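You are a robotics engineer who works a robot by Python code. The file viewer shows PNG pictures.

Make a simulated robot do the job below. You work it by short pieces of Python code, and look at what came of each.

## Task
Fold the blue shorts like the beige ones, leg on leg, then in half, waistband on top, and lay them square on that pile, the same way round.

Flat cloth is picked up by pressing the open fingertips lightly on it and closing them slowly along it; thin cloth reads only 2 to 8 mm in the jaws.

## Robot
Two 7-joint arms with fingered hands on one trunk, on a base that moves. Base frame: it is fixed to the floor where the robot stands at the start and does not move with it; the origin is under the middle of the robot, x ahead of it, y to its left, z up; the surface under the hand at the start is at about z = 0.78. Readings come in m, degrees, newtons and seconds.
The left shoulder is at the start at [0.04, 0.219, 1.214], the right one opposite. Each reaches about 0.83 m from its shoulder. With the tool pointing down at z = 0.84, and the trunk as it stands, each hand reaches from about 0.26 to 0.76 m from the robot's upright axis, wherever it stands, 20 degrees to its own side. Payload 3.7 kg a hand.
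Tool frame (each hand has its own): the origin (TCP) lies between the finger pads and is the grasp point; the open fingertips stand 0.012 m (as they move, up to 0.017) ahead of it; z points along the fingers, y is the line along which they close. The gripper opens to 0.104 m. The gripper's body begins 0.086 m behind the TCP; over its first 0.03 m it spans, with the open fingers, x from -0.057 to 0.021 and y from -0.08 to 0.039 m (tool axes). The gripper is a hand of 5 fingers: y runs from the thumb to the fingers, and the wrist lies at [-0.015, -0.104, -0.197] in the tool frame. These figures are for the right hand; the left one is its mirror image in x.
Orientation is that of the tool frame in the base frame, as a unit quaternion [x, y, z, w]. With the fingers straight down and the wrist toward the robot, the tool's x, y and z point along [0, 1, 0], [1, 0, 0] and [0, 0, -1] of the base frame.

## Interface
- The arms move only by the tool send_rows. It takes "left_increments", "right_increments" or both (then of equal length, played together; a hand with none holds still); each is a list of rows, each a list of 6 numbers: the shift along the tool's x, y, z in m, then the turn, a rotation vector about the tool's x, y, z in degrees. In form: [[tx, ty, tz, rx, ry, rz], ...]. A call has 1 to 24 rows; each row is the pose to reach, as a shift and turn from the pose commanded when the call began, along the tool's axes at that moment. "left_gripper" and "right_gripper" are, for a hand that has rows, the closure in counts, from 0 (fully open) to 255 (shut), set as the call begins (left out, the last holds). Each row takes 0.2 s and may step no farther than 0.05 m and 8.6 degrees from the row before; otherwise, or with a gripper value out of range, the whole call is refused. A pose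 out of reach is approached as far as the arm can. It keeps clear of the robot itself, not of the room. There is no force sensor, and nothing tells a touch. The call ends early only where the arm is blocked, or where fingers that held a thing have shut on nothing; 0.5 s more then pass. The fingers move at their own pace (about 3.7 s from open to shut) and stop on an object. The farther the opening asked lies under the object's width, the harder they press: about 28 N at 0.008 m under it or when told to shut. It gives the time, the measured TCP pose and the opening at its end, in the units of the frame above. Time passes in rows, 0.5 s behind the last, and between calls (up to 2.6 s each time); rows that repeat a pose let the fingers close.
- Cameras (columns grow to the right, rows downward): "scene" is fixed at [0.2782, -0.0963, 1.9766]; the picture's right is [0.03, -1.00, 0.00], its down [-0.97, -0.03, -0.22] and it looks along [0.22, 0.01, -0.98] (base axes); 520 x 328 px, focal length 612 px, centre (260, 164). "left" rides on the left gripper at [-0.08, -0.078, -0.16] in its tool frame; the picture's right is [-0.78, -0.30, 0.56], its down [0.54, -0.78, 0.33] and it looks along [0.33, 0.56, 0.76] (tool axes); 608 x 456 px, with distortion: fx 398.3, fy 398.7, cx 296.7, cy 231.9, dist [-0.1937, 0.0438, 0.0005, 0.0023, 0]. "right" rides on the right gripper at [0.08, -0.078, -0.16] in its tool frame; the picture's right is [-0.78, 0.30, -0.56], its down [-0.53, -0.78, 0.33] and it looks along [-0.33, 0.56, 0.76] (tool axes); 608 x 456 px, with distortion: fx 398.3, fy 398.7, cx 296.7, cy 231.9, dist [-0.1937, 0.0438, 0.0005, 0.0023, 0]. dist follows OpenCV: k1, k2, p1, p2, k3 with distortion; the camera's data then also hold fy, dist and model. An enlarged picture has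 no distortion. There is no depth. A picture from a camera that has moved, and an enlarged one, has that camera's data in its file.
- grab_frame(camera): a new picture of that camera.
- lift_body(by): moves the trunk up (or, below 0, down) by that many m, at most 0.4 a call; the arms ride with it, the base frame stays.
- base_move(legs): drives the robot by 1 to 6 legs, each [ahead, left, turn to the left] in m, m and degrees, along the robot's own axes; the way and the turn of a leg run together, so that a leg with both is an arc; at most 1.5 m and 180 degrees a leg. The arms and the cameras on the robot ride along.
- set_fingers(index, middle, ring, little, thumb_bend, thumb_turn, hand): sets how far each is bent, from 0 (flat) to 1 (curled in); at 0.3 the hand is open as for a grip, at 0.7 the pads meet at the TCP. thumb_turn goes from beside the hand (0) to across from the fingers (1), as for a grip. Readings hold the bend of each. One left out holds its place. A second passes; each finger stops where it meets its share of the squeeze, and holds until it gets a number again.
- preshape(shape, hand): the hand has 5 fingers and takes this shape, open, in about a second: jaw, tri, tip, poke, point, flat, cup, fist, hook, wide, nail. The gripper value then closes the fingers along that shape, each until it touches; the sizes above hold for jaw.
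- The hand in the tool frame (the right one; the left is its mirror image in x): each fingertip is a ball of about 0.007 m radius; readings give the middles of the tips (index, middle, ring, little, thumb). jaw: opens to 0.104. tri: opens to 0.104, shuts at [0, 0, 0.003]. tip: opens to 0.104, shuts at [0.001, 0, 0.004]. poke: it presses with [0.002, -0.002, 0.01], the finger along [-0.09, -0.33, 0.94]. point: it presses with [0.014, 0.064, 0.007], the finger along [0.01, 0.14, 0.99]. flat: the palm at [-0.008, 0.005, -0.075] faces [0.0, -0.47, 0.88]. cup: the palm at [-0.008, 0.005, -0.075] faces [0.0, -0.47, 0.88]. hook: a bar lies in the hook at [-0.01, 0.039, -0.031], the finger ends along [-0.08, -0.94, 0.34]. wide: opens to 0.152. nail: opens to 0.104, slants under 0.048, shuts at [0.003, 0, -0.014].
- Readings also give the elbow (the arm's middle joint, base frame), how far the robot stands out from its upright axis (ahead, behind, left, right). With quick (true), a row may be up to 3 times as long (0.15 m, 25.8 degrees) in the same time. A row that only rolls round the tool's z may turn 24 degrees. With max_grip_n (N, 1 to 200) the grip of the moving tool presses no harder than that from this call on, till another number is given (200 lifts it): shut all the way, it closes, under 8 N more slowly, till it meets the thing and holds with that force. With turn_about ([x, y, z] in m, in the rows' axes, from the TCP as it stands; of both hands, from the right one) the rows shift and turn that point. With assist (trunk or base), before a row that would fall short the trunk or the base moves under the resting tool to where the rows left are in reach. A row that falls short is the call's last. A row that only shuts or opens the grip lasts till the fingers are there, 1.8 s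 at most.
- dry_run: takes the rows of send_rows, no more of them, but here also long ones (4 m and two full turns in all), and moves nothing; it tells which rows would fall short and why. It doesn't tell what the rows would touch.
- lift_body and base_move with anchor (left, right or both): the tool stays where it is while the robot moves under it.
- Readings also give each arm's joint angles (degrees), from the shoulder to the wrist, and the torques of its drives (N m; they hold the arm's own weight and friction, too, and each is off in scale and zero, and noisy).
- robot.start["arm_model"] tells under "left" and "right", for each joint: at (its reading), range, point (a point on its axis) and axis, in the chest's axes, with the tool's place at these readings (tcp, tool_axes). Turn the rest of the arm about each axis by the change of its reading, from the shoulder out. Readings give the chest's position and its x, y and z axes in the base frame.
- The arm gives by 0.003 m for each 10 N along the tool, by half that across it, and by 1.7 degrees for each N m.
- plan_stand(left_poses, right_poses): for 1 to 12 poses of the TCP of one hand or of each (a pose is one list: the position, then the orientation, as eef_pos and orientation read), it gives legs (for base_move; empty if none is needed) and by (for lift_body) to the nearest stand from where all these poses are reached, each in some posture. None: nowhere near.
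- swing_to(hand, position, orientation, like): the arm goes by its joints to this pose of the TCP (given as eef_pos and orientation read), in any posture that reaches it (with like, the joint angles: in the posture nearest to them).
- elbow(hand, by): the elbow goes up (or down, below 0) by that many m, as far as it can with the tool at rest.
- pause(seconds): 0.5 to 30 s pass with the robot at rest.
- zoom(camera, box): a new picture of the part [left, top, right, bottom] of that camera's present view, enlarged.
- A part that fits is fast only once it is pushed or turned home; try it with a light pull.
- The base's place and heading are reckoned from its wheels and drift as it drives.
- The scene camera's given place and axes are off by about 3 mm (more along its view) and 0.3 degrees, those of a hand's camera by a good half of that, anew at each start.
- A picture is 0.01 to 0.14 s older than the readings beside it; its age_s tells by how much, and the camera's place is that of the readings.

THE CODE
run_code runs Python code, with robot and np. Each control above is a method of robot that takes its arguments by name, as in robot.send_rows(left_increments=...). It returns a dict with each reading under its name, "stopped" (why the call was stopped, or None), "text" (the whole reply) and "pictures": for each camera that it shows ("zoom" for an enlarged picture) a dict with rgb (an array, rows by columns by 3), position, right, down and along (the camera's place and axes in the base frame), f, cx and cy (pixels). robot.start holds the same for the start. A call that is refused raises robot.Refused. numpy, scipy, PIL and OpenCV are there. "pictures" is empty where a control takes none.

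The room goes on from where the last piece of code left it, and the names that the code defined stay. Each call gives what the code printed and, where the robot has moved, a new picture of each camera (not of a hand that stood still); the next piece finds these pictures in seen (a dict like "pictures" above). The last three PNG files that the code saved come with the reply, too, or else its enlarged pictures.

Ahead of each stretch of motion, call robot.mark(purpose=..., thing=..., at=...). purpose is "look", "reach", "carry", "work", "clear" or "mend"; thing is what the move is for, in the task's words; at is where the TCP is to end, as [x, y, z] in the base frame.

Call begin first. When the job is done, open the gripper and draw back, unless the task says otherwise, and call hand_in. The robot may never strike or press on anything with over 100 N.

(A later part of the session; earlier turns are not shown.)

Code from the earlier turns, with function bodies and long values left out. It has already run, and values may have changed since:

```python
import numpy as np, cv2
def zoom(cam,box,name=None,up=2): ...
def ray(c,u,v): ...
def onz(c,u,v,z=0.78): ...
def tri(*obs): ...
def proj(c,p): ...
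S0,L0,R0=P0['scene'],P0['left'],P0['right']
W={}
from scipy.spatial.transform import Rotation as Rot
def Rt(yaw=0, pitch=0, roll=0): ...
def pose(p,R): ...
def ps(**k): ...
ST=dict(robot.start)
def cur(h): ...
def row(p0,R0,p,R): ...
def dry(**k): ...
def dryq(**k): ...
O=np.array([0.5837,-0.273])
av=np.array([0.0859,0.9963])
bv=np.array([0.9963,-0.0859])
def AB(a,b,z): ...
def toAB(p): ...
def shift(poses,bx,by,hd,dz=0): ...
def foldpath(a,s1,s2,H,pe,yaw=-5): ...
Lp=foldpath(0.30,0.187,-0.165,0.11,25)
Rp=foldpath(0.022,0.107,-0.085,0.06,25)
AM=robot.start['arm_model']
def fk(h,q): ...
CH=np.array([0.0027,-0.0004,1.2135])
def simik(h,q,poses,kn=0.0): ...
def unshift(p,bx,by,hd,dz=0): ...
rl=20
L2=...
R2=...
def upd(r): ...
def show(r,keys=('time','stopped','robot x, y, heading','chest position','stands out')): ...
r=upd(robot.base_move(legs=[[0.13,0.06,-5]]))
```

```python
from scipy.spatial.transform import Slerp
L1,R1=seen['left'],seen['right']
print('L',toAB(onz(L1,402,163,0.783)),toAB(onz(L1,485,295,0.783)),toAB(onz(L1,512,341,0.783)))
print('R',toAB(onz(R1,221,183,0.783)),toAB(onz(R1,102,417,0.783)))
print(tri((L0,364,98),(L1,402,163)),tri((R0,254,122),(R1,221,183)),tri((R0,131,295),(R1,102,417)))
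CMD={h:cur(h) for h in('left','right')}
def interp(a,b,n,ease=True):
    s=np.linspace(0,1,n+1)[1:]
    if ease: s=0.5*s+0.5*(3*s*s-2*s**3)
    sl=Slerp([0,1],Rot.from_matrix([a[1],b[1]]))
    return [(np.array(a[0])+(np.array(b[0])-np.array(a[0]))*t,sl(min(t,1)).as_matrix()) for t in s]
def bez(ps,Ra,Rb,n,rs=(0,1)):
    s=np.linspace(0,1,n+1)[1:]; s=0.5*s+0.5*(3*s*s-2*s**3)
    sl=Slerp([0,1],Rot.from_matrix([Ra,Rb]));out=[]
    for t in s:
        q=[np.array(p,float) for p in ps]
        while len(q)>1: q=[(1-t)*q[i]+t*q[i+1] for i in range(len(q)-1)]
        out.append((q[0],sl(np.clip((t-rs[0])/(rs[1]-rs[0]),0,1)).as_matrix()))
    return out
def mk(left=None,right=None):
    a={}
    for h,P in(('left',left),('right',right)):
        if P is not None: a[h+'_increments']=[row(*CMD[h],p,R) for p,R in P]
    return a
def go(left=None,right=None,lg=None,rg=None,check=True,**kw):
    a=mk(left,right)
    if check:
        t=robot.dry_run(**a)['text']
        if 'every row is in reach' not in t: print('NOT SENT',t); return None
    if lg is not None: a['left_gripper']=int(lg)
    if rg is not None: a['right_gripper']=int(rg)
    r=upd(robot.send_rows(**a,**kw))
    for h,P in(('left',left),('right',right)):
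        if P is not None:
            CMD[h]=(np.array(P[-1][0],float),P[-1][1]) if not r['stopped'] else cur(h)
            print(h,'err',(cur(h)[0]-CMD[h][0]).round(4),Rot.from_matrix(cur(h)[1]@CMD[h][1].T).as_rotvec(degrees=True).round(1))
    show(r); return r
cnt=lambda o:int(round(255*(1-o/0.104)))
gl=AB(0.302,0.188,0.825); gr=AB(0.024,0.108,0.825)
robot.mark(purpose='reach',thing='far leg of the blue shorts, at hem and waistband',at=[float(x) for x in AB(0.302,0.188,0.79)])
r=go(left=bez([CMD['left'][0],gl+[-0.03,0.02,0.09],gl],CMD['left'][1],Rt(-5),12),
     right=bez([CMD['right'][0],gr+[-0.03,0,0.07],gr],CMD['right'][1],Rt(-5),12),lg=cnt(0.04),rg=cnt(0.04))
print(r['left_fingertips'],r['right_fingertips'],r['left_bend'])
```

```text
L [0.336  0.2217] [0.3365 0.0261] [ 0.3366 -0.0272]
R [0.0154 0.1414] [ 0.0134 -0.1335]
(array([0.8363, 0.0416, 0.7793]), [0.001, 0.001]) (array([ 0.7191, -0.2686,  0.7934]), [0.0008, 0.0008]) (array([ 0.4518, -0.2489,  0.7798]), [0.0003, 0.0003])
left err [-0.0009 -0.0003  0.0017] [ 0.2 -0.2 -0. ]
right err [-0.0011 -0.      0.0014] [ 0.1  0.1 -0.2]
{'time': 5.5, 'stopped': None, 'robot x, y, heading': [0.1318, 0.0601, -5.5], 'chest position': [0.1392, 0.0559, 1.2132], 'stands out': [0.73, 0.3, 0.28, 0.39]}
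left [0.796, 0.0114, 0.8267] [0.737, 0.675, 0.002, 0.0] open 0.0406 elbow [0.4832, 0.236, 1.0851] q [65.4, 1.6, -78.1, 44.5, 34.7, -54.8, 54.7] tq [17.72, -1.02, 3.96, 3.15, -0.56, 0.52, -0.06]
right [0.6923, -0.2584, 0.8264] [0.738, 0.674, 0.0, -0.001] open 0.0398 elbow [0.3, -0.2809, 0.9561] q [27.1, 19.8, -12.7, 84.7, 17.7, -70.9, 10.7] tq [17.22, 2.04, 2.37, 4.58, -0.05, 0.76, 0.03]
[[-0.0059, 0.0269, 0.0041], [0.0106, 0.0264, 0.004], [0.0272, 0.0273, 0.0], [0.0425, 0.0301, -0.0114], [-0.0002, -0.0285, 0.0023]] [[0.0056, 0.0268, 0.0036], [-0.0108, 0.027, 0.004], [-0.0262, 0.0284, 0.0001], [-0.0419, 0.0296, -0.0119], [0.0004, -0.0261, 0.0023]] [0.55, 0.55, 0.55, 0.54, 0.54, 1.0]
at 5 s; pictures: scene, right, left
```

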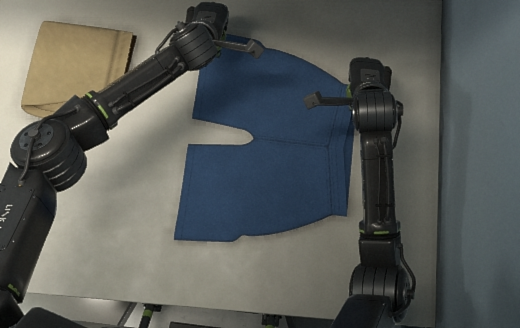

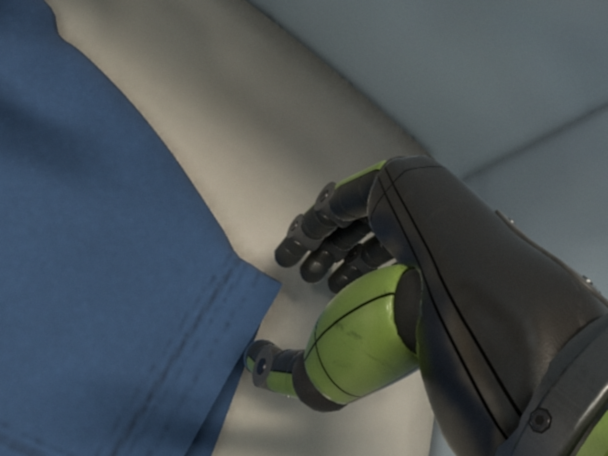

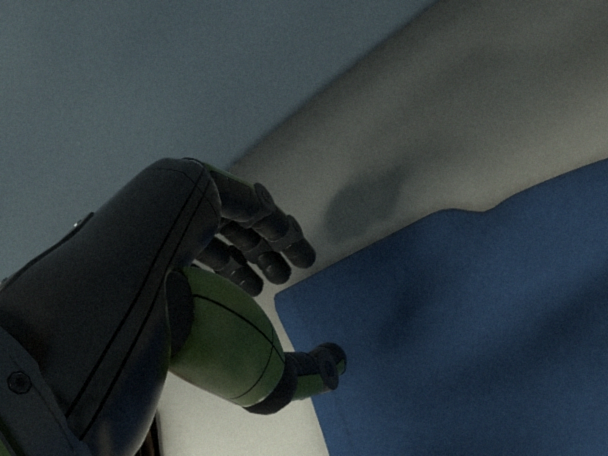

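```python
L2c,R2c=seen['left'],seen['right']
def tips(h):
    p,R=cur(h); return [p+R@np.array(t) for t in ST[h+'_fingertips']]
for h,c in(('left',L2c),('right',R2c)):
    print(h,[proj(c,t).round(0) for t in tips(h)],[toAB(t) for t in tips(h)])
print('L',toAB(onz(L2c,275,294,0.783)),toAB(onz(L2c,490,210,0.783)))
print('R',toAB(onz(R2c,281,283,0.783)),toAB(onz(R2c,238,257,0.783)),toAB(onz(R2c,58,35,0.783)))
print(tri((L0,364,98),(L1,402,163),(L2c,275,294)),tri((R0,254,122),(R1,221,183),(R2c,281,283)))
a=zoom('left',[200,190,400,400],'a.png');b=zoom('right',[190,200,400,410],'b.png')
```

```text
left [array([300., 257.]), array([276., 273.]), array([248., 285.]), array([213., 289.]), array([325., 361.])] [array([0.2956, 0.214 ]), array([0.3121, 0.2135]), array([0.3287, 0.2144]), array([0.344 , 0.2172]), array([0.3014, 0.1586])]
right [array([292., 256.]), array([315., 272.]), array([342., 282.]), array([377., 289.]), array([267., 355.])] [array([0.0294, 0.1338]), array([0.013 , 0.1339]), array([-0.0025,  0.1352]), array([-0.0182,  0.1364]), array([0.0244, 0.0808])]
L [0.3402 0.2263] [0.2027 0.1985]
R [0.0118 0.1383] [0.044  0.1379] [0.2111 0.1983]
(array([0.8326, 0.0423, 0.7862]), [0.0028, 0.0012, 0.0035]) (array([ 0.7177, -0.2681,  0.7944]), [0.0012, 0.0006, 0.0009])
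at 5 s; pictures: a.png, b.png
```

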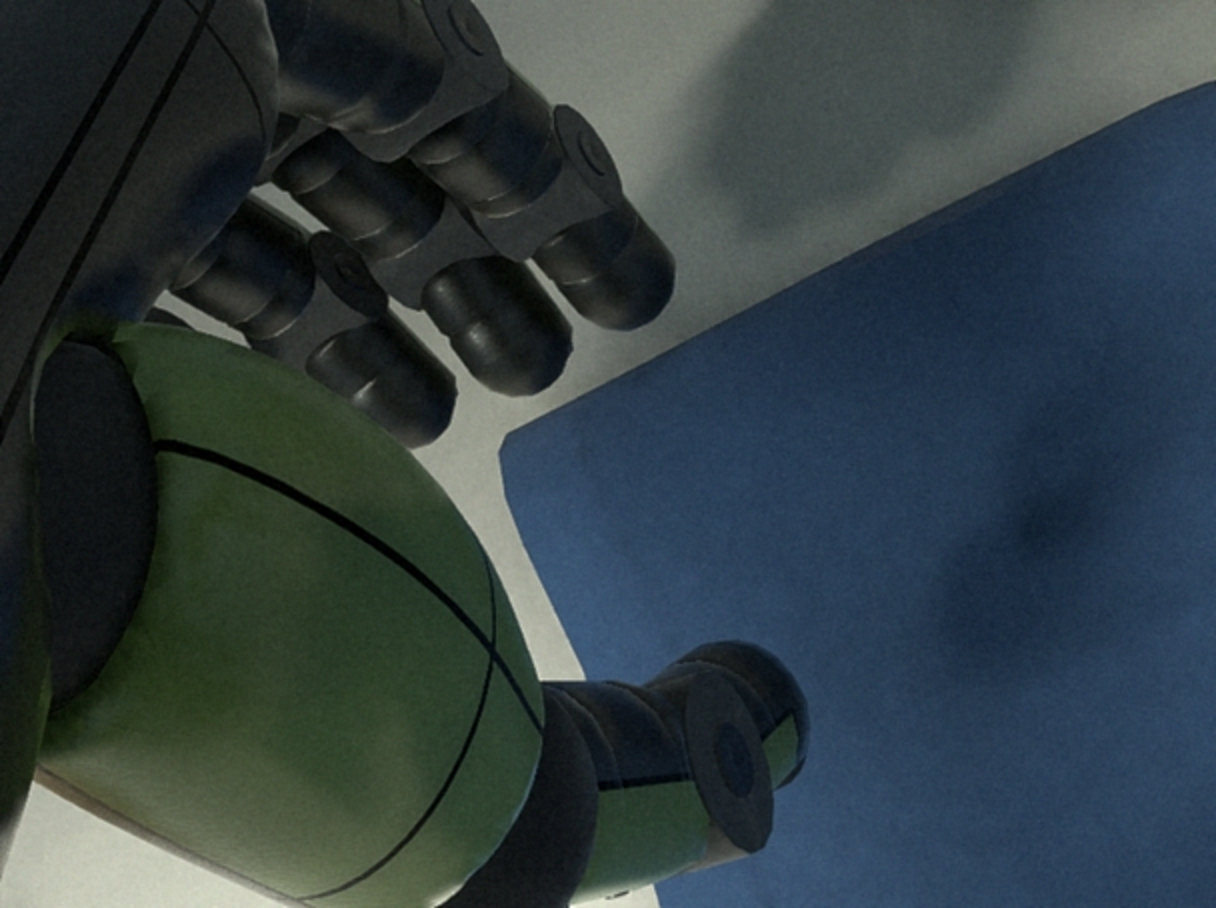

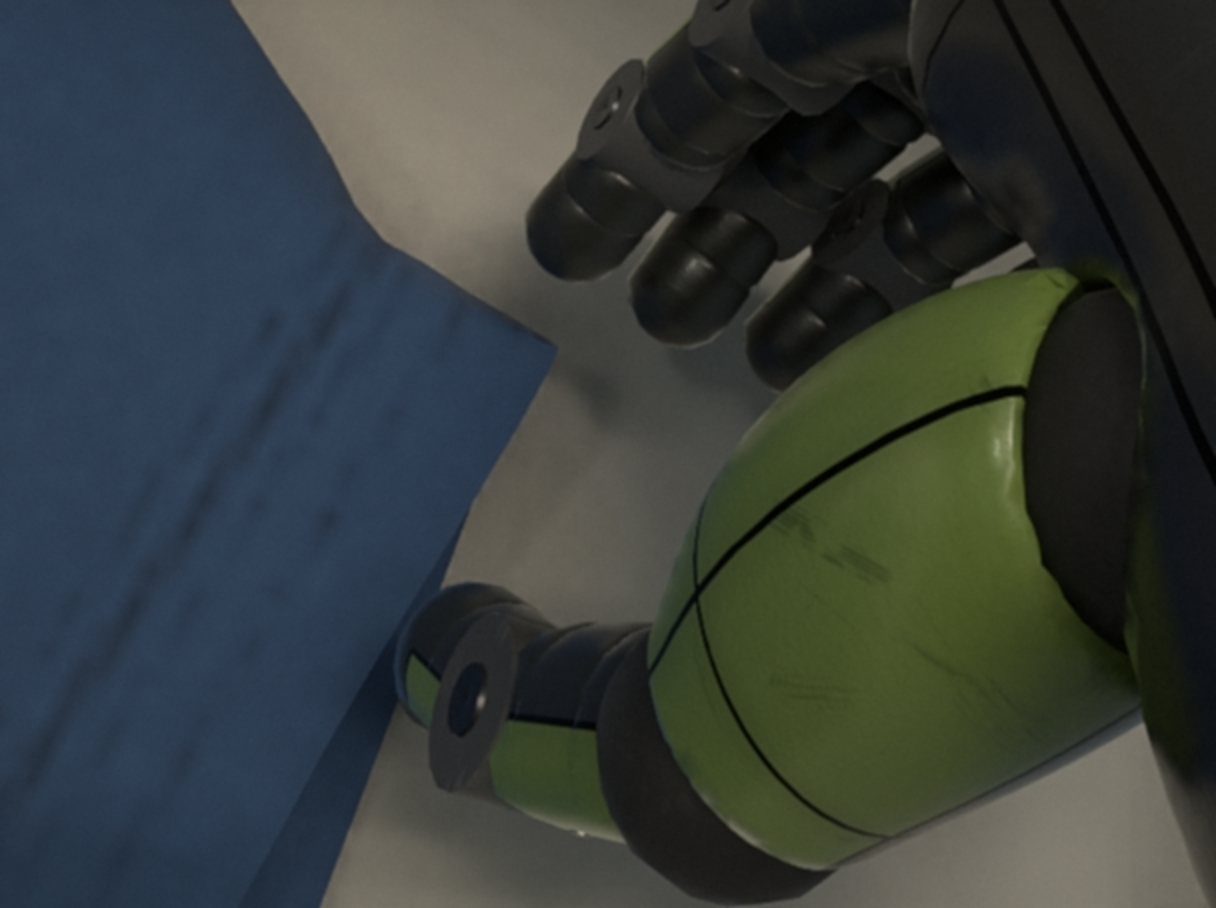

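```python
def force(h,ref):
    q=ST[h+'_joint angles']; x,Rx,P,A=fk(h,q); J=np.cross(A,x-P)
    d=np.array(ST[h+'_joint torques'])-np.array(ref)
    return d.round(2), round(float(-(J[:,2]@d)/(J[:,2]@J[:,2])),1)
aL,bL,aR,bR=0.311,0.189,0.038,0.104
r=go(left=bez([CMD['left'][0],AB(aL,bL,0.81),AB(aL,bL,0.797)],Rt(-5),Rt(-5),4),right=bez([CMD['right'][0],AB(aR,bR,0.81),AB(aR,bR,0.797)],Rt(-5),Rt(-5),4))
ref={h:list(ST[h+'_joint torques']) for h in CMD}
r=go(left=[(AB(aL,bL,0.792),Rt(-5))],right=[(AB(aR,bR,0.792),Rt(-5))])
for h in CMD: print(h,force(h,ref[h]),r[h+'_fingertips'])
a=zoom('left',[200,190,400,400],'a.png');b=zoom('right',[190,200,400,410],'b.png')
```

```text
left err [-0.001  -0.0007  0.0015] [ 0.2 -0.2 -0. ]
right err [-0.001   0.0001  0.0017] [ 0.1  0.1 -0.2]
{'time': 6.7, 'stopped': None, 'robot x, y, heading': [0.1318, 0.0601, -5.5], 'chest position': [0.1392, 0.0559, 1.2132], 'stands out': [0.73, 0.3, 0.28, 0.38]}
left [0.7977, 0.0199, 0.7985] [0.737, 0.675, 0.002, 0.0] open 0.0406 elbow [0.4771, 0.2298, 1.0742] q [63.2, 0.5, -78.0, 39.5, 33.9, -50.3, 53.5] tq [16.88, -1.02, 3.27, 3.24, -0.68, 0.54, -0.04]
right [0.6896, -0.244, 0.7987] [0.738, 0.674, 0.0, -0.001] open 0.0398 elbow [0.293, -0.271, 0.9481] q [25.2, 18.0, -13.9, 82.7, 15.4, -67.2, 11.8] tq [16.04, 2.39, 2.39, 4.74, 0.0, 0.77, -0.01]
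left err [-0.0007 -0.0009  0.0016] [ 0.2 -0.2 -0. ]
right err [-0.0013  0.0003  0.002 ] [ 0.1  0.1 -0.2]
{'time': 7.3, 'stopped': None, 'robot x, y, heading': [0.1318, 0.0601, -5.5], 'chest position': [0.1392, 0.0558, 1.2132], 'stands out': [0.73, 0.3, 0.27, 0.38]}
left [0.798, 0.0197, 0.7936] [0.737, 0.675, 0.002, 0.0] open 0.0406 elbow [0.4759, 0.226, 1.0729] q [62.9, -0.1, -78.0, 38.1, 33.8, -49.4, 53.2] tq [17.47, -1.27, 3.2, 3.3, -0.61, 0.46, 0.01]
right [0.6893, -0.2438, 0.794] [0.738, 0.674, 0.0, -0.001] open 0.0398 elbow [0.292, -0.2701, 0.9469] q [25.0, 17.9, -14.0, 82.1, 15.2, -66.4, 11.8] tq [15.36, 1.76, 2.15, 4.54, -0.03, 0.87, -0.05]
left (array([ 0.59, -0.25, -0.07,  0.06,  0.07, -0.08,  0.05]), -0.8) [[-0.0059, 0.0269, 0.0041], [0.0106, 0.0264, 0.004], [0.0272, 0.0273, 0.0], [0.0425, 0.0301, -0.0114], [-0.0002, -0.0285, 0.0023]]
right (array([-0.68, -0.63, -0.24, -0.2 , -0.03,  0.1 , -0.04]), 1.1) [[0.0056, 0.0268, 0.0036], [-0.0108, 0.027, 0.004], [-0.0262, 0.0284, 0.0001], [-0.0419, 0.0296, -0.0119], [0.0004, -0.0261, 0.0023]]
at 7 s; pictures: scene, right, left, a.png, b.png
```

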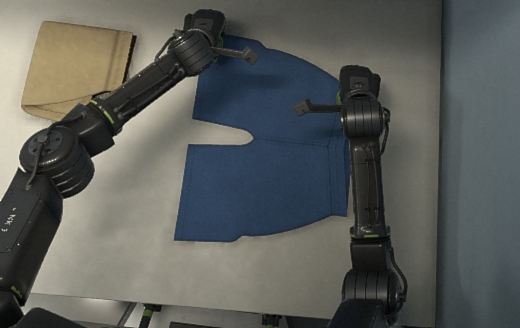

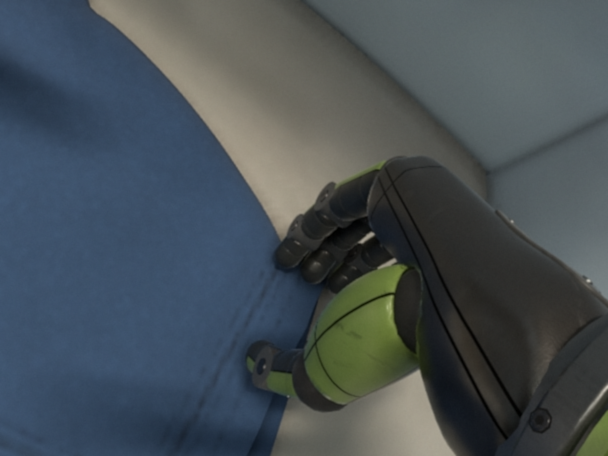

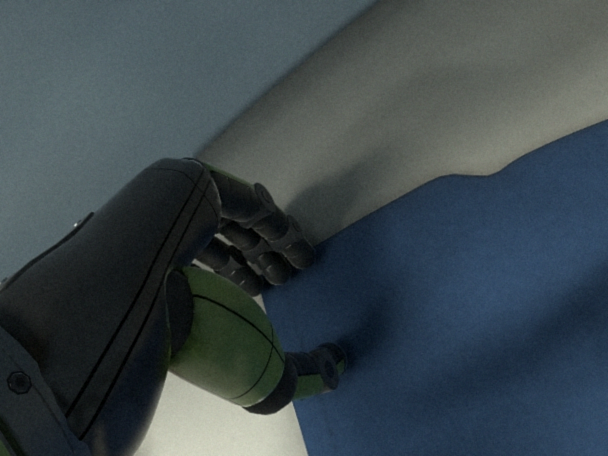

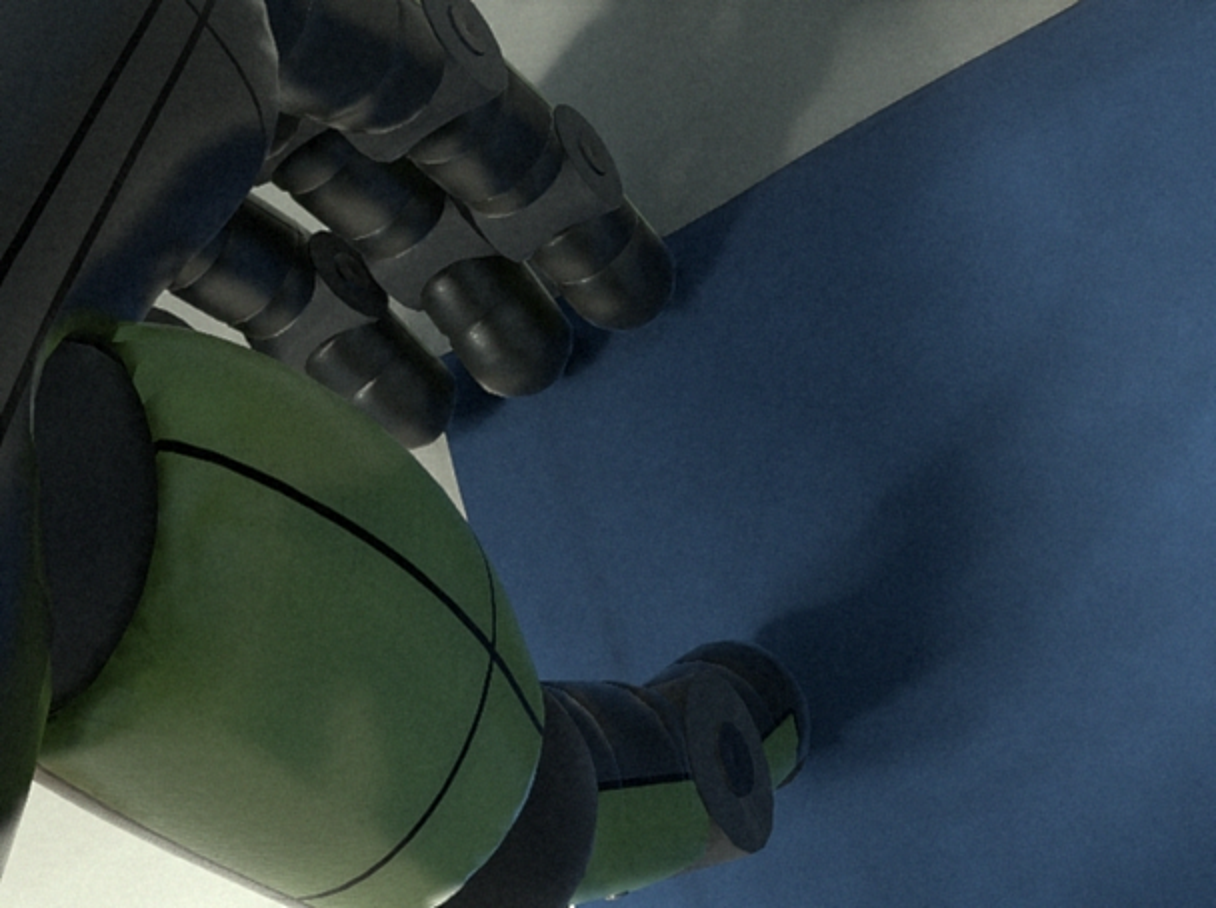

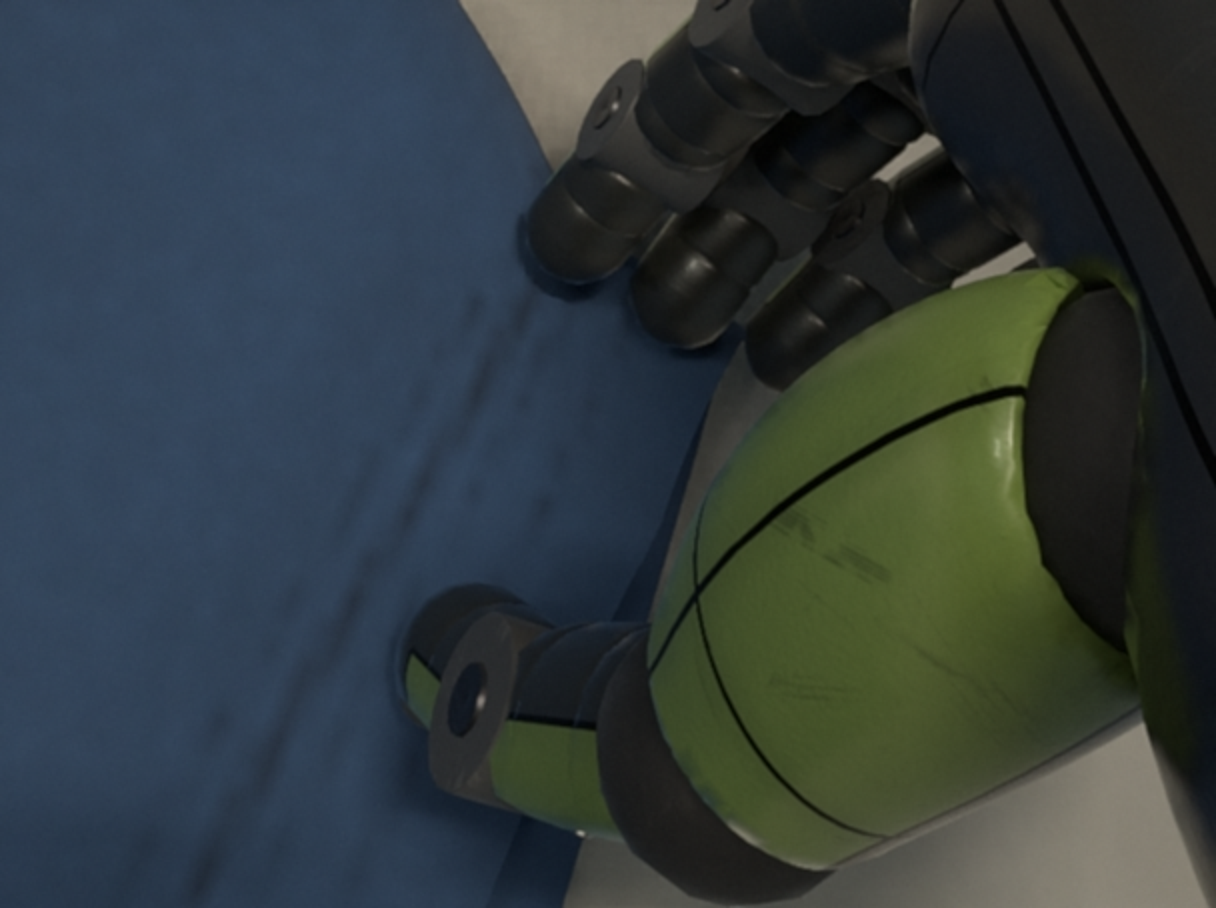

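```python
r=go(left=[(AB(aL,bL,0.7875),Rt(-5,2))],right=[(AB(aR,bR,0.788),Rt(-5,2))])
for h in CMD: print(h,force(h,ref[h]),r[h+'_fingertips'])
```

```text
left err [-0.0007 -0.0008  0.0051] [-0.3 -0.2 -0.1]
right err [-0.0013  0.0005  0.0033] [-0.2 -0.2 -0.2]
{'time': 7.9, 'stopped': None, 'robot x, y, heading': [0.1318, 0.0601, -5.5], 'chest position': [0.1371, 0.0563, 1.2134], 'stands out': [0.73, 0.31, 0.28, 0.38]}
left [0.798, 0.0198, 0.7926] [0.738, 0.675, 0.011, 0.016] open 0.041 elbow [0.4749, 0.233, 1.0689] q [62.1, 1.0, -78.6, 40.2, 30.9, -48.2, 56.2] tq [14.27, -1.34, 2.55, 2.34, -0.28, 0.36, -0.15]
right [0.6893, -0.2436, 0.7913] [0.738, 0.674, 0.012, 0.015] open 0.0398 elbow [0.2849, -0.269, 0.943] q [23.4, 17.9, -13.8, 82.8, 14.2, -63.4, 12.1] tq [15.11, 1.99, 1.82, 3.58, 0.05, 0.73, -0.03]
left (array([-2.61, -0.32, -0.72, -0.9 ,  0.4 , -0.18, -0.11]), 4.1) [[-0.0059, 0.0269, 0.0041], [0.0106, 0.0264, 0.004], [0.0272, 0.0273, 0.0], [0.0425, 0.0301, -0.0114], [-0.0002, -0.0285, 0.0023]]
right (array([-0.93, -0.4 , -0.57, -1.16,  0.05, -0.04, -0.02]), 2.2) [[0.0056, 0.0268, 0.0036], [-0.0108, 0.027, 0.004], [-0.0262, 0.0284, 0.0001], [-0.0419, 0.0296, -0.0119], [-0.0004, -0.028, 0.0032]]
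at 8 s; pictures: scene, right
```

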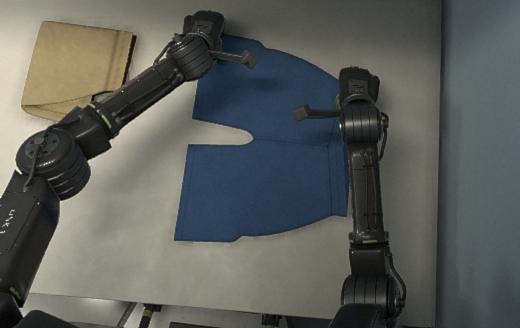

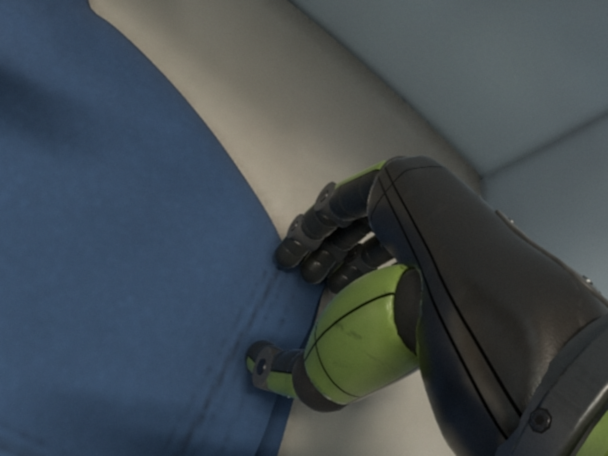

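```python
sh=[0.002,0.0045,0.007,0.0095,0.012,0.014,0.015,0.015,0.015]
r=go(left=[(AB(aL,bL-s,0.788),Rt(-5,2)) for s in sh],right=[(AB(aR,bR-s,0.7872),Rt(-5,2)) for s in sh],lg=255,rg=255)
for h in CMD: print(h,force(h,ref[h]),r[h+'_fingertips'],r[h+'_bend'])
a=zoom('left',[180,190,420,420],'a.png');b=zoom('right',[170,190,410,420],'b.png')
```

```text
left err [-0.0012 -0.0011  0.0039] [-0.5 -0.2 -0.1]
right err [-0.0005  0.0008  0.0038] [ 0.2 -0.2 -0.2]
{'time': 10.2, 'stopped': None, 'robot x, y, heading': [0.1318, 0.0601, -5.5], 'chest position': [0.1374, 0.0563, 1.2133], 'stands out': [0.69, 0.31, 0.3, 0.38]}
left [0.7826, 0.0208, 0.7919] [0.738, 0.675, 0.01, 0.017] open 0.0 elbow [0.4732, 0.2512, 1.0618] q [60.7, 4.3, -79.0, 48.2, 28.4, -51.5, 60.0] tq [14.73, -0.19, 3.49, 1.89, -0.48, 0.0, -0.18]
right [0.6751, -0.242, 0.791] [0.738, 0.674, 0.014, 0.013] open 0.0 elbow [0.2719, -0.2723, 0.9381] q [20.8, 18.6, -13.3, 86.5, 14.2, -64.4, 12.8] tq [12.1, 2.39, 2.11, 2.67, -0.34, 0.46, -0.08]
left (array([-2.15,  0.83,  0.22, -1.35,  0.2 , -0.54, -0.14]), 3.5) [[-0.0064, -0.0025, 0.0016], [0.0102, -0.0006, 0.0029], [0.027, 0.0002, 0.0014], [0.0428, 0.0016, -0.0117], [-0.0015, -0.015, 0.0016]] [0.72, 0.72, 0.71, 0.72, 0.62, 1.0]
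right (array([-3.94,  0.  , -0.28, -2.07, -0.34, -0.31, -0.07]), 6.4) [[0.0077, 0.003, 0.0041], [-0.0114, 0.0033, 0.004], [-0.0278, -0.0016, -0.0002], [-0.0426, 0.0002, -0.012], [-0.0005, -0.0112, 0.0026]] [0.7, 0.71, 0.72, 0.72, 0.69, 1.0]
at 11 s; pictures: scene, right, left, a.png, b.png
```

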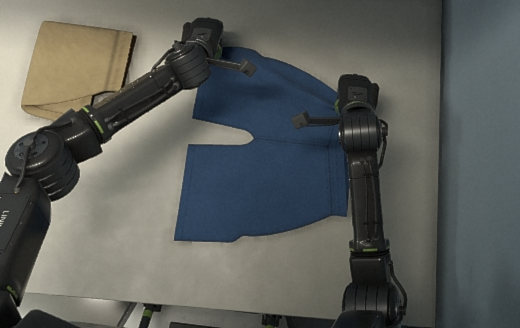

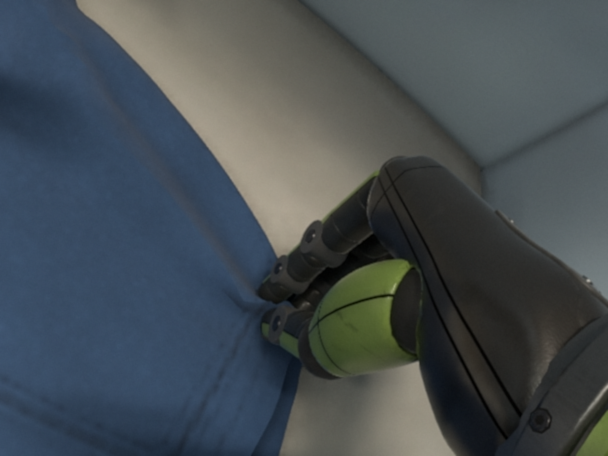

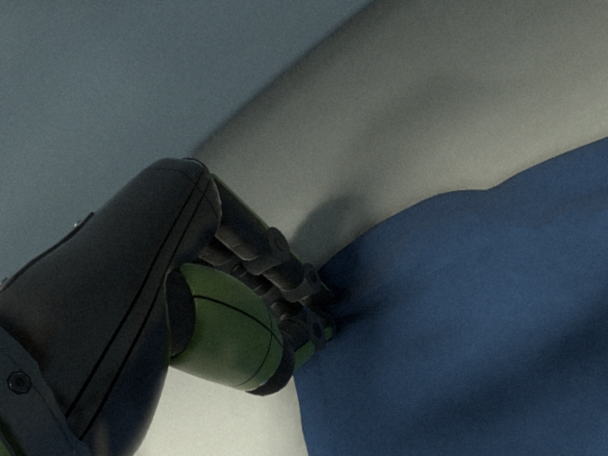

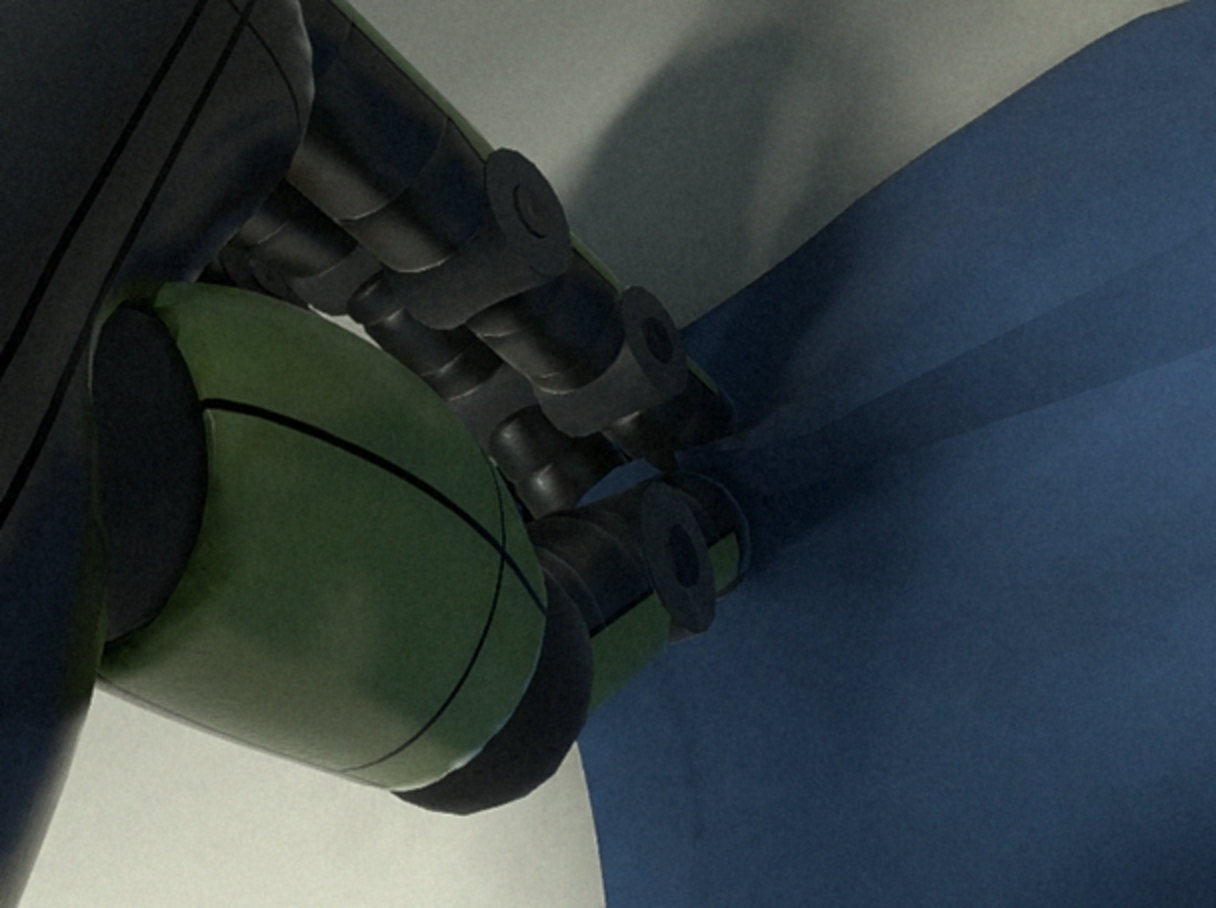

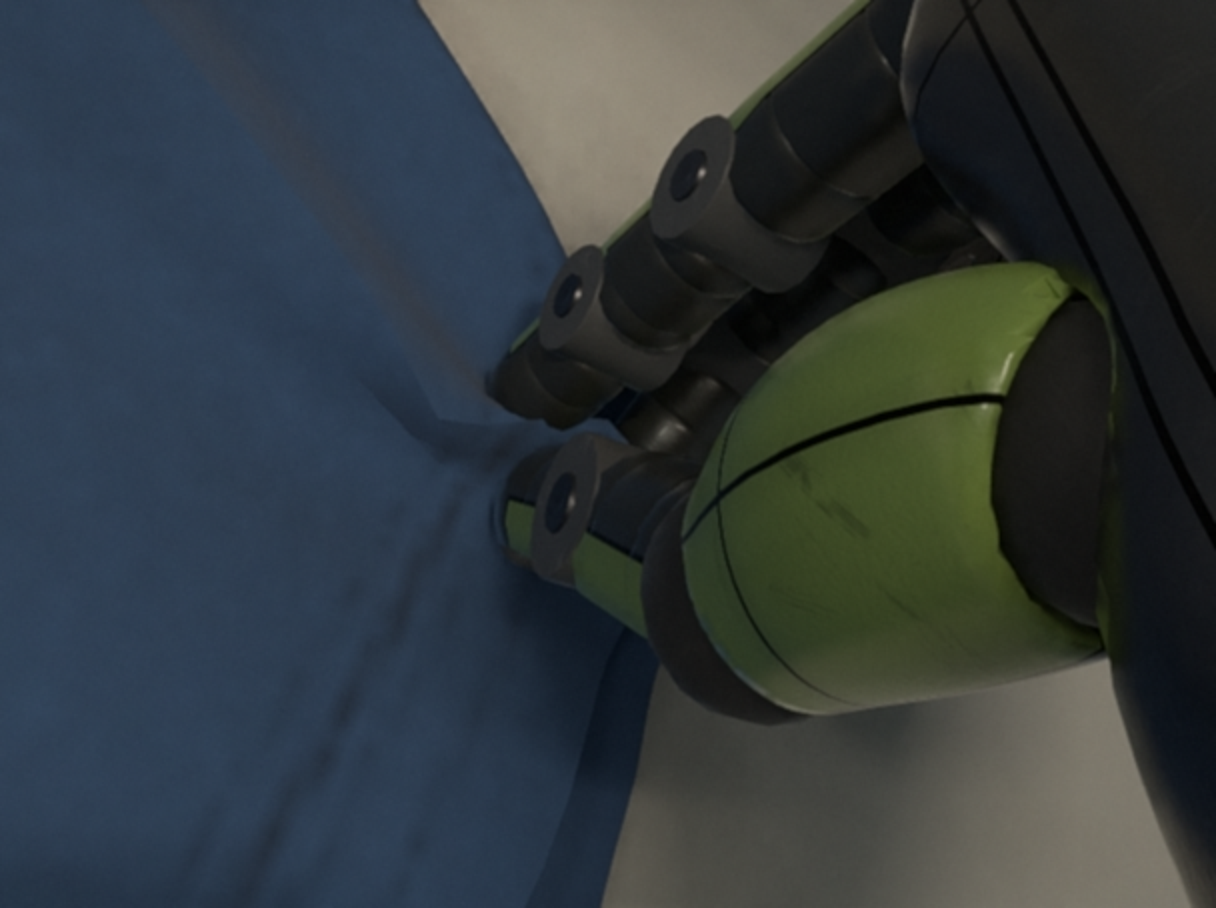

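```python
robot.mark(purpose='work',thing='fold the blue shorts leg on leg',at=[float(x) for x in AB(aL,-0.16,0.80)])
def arc(a,r1,r2,H,th,z0=0.792,z1=0.80,pe=22,p0=2):
    t=th/180; c=np.cos(np.radians(th)); s=np.sin(np.radians(th))
    return (AB(a,(r1-r2)/2+(r1+r2)/2*c,z0+(z1-z0)*t+H*s),Rt(-5,p0+(pe-p0)*t))
ths=[4,10,18,27,36,45,52]
r=go(left=[arc(aL,0.174,0.165,0.135,t) for t in ths],right=[arc(aR,0.089,0.08,0.066,t) for t in ths])
for h in CMD: print(h,r[h+'_fingertips'],r[h+'_bend'])
a=zoom('scene',[150,10,400,255],'a.png')
```

```text
left err [-0.001   0.0004  0.0016] [ 0.  -0.  -0.2]
right err [-0.0011  0.0003  0.0015] [ 0.3  0.1 -0. ]
{'time': 12.9, 'stopped': None, 'robot x, y, heading': [0.1318, 0.0601, -5.5], 'chest position': [0.1385, 0.0563, 1.2135], 'stands out': [0.62, 0.3, 0.37, 0.4]}
left [0.7179, 0.0279, 0.9023] [0.737, 0.673, 0.046, 0.05] open 0.0 elbow [0.4811, 0.329, 1.0878] q [65.2, 18.6, -79.8, 88.3, 24.0, -74.8, 72.9] tq [14.95, -0.5, 6.23, 2.7, -0.87, 0.32, -0.09]
right [0.6422, -0.2397, 0.8478] [0.736, 0.674, 0.047, 0.048] open 0.0 elbow [0.2359, -0.2869, 0.9319] q [14.1, 21.8, -10.3, 104.6, 13.8, -69.9, 15.6] tq [13.76, 2.49, 2.51, 3.91, -0.29, 0.93, -0.04]
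left [[-0.0062, -0.0003, 0.0032], [0.0109, -0.0018, 0.0036], [0.027, 0.0002, 0.0014], [0.0428, 0.0016, -0.0117], [-0.0007, -0.0116, 0.0021]] [0.71, 0.72, 0.71, 0.72, 0.65, 1.0]
right [[0.0063, 0.0023, 0.0042], [-0.0118, 0.0036, 0.0037], [-0.0278, -0.0016, -0.0002], [-0.0426, 0.0002, -0.012], [-0.0008, -0.01, 0.0031]] [0.7, 0.71, 0.72, 0.72, 0.69, 1.0]
at 13 s; pictures: scene, right, left, a.png
```

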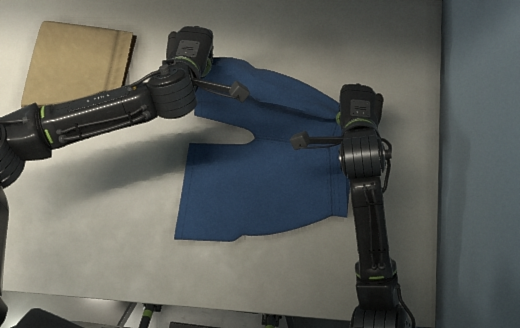

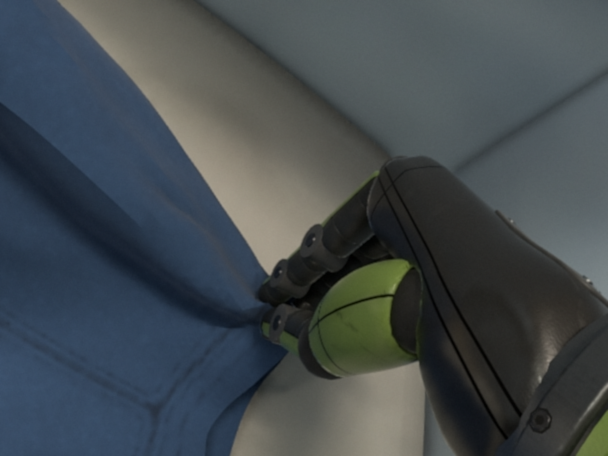

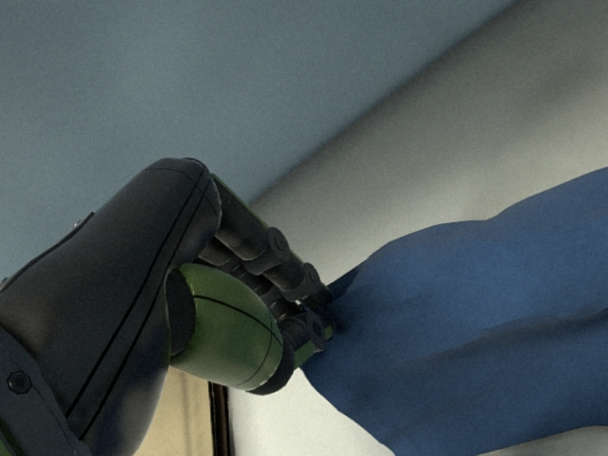

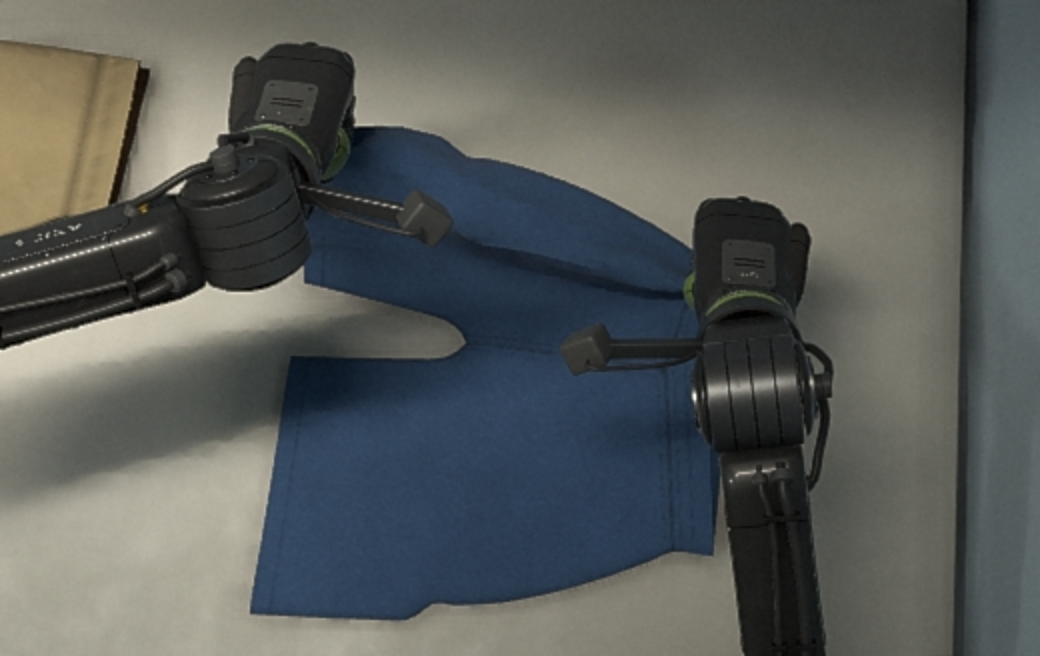

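```python
ths=[58,67,77,88,99,110,121,131,140,147,152]
r=go(left=[arc(aL,0.174,0.165,0.135,t,pe=28) for t in ths],right=[arc(aR,0.089,0.08,0.066,t,pe=28) for t in ths])
a=zoom('scene',[150,70,400,265],'a.png')
```

```text
left err [-0.0005 -0.0002  0.0008] [0.  0.1 0.1]
right err [-0.0013  0.0003  0.0011] [ 0.2 -0.1  0.1]
{'time': 16.6, 'stopped': None, 'robot x, y, heading': [0.1318, 0.0601, -5.5], 'chest position': [0.136, 0.0566, 1.2136], 'stands out': [0.44, 0.31, 0.38, 0.4]}
left [0.4653, 0.0491, 0.8629] [0.721, 0.662, 0.14, 0.152] open 0.0 elbow [0.416, 0.3451, 0.9982] q [45.7, 20.4, -106.2, 128.3, -21.7, -111.6, 98.0] tq [8.71, -0.55, 3.77, 4.75, -1.04, -0.21, -0.11]
right [0.5158, -0.2288, 0.8308] [0.721, 0.661, 0.142, 0.152] open 0.0 elbow [0.0509, -0.2672, 0.9319] q [-22.5, 20.7, -2.3, 126.2, 0.2, -42.3, 20.7] tq [3.8, 3.05, 2.6, 4.79, -0.14, 0.96, -0.04]
at 17 s; pictures: scene, right, left, a.png
```

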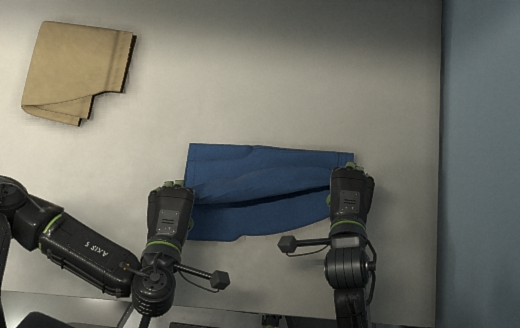

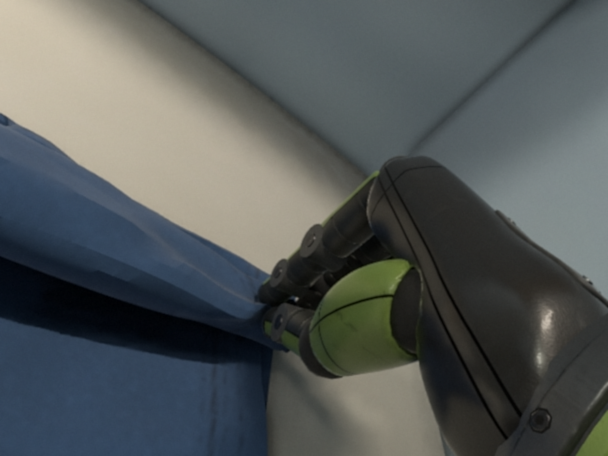

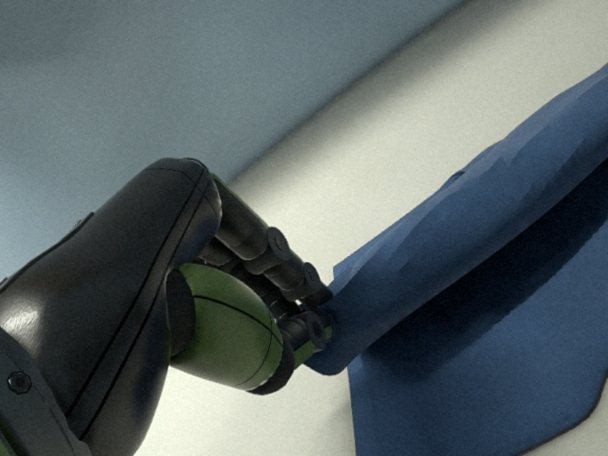

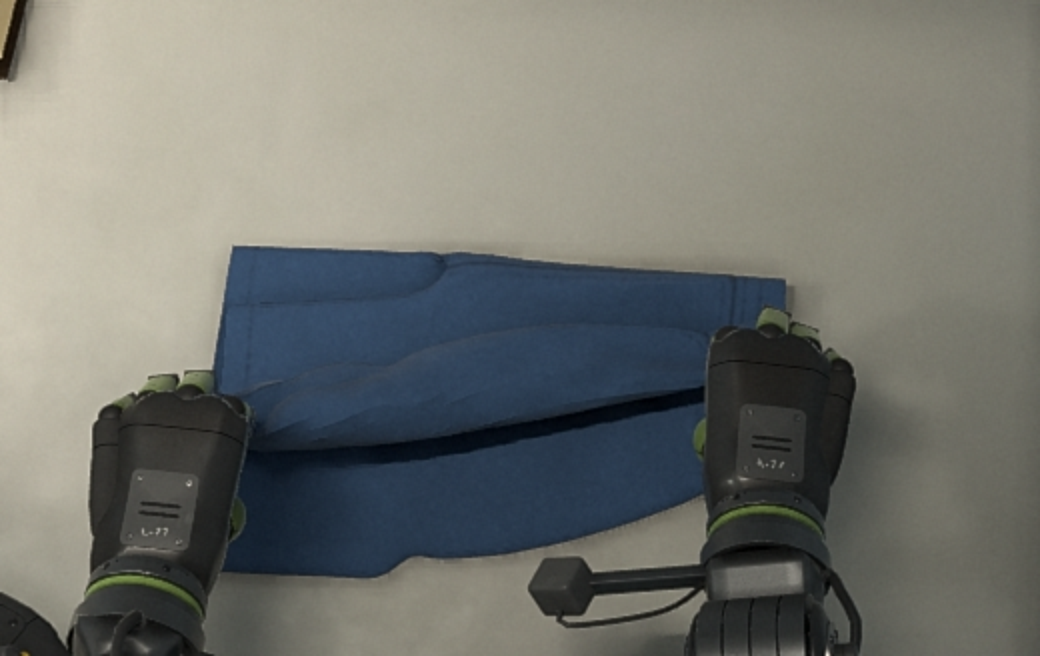

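```python
for n,(u,v) in dict(botIn=(233,246),topIn=(228,303),topIn2=(400,294),crotch=(443,257),foldMid=(600,265),foldW=(785,279),notch=(415,557)).items():
    print(n,toAB(onz(a,u/2,v/2,0.787)))
b=zoom('scene',[175,130,275,225],'a.png');c=zoom('scene',[270,130,370,225],'b.png');d=zoom('left',[290,100,608,420],'c.png')
```

```text
botIn [ 0.3267 -0.0264]
topIn [ 0.3247 -0.0614]
topIn2 [ 0.224  -0.0439]
crotch [ 0.2014 -0.0184]
foldMid [ 0.1079 -0.0123]
foldW [-0.0022 -0.0079]
notch [ 0.1959 -0.1977]
at 17 s; pictures: a.png, b.png, c.png
```

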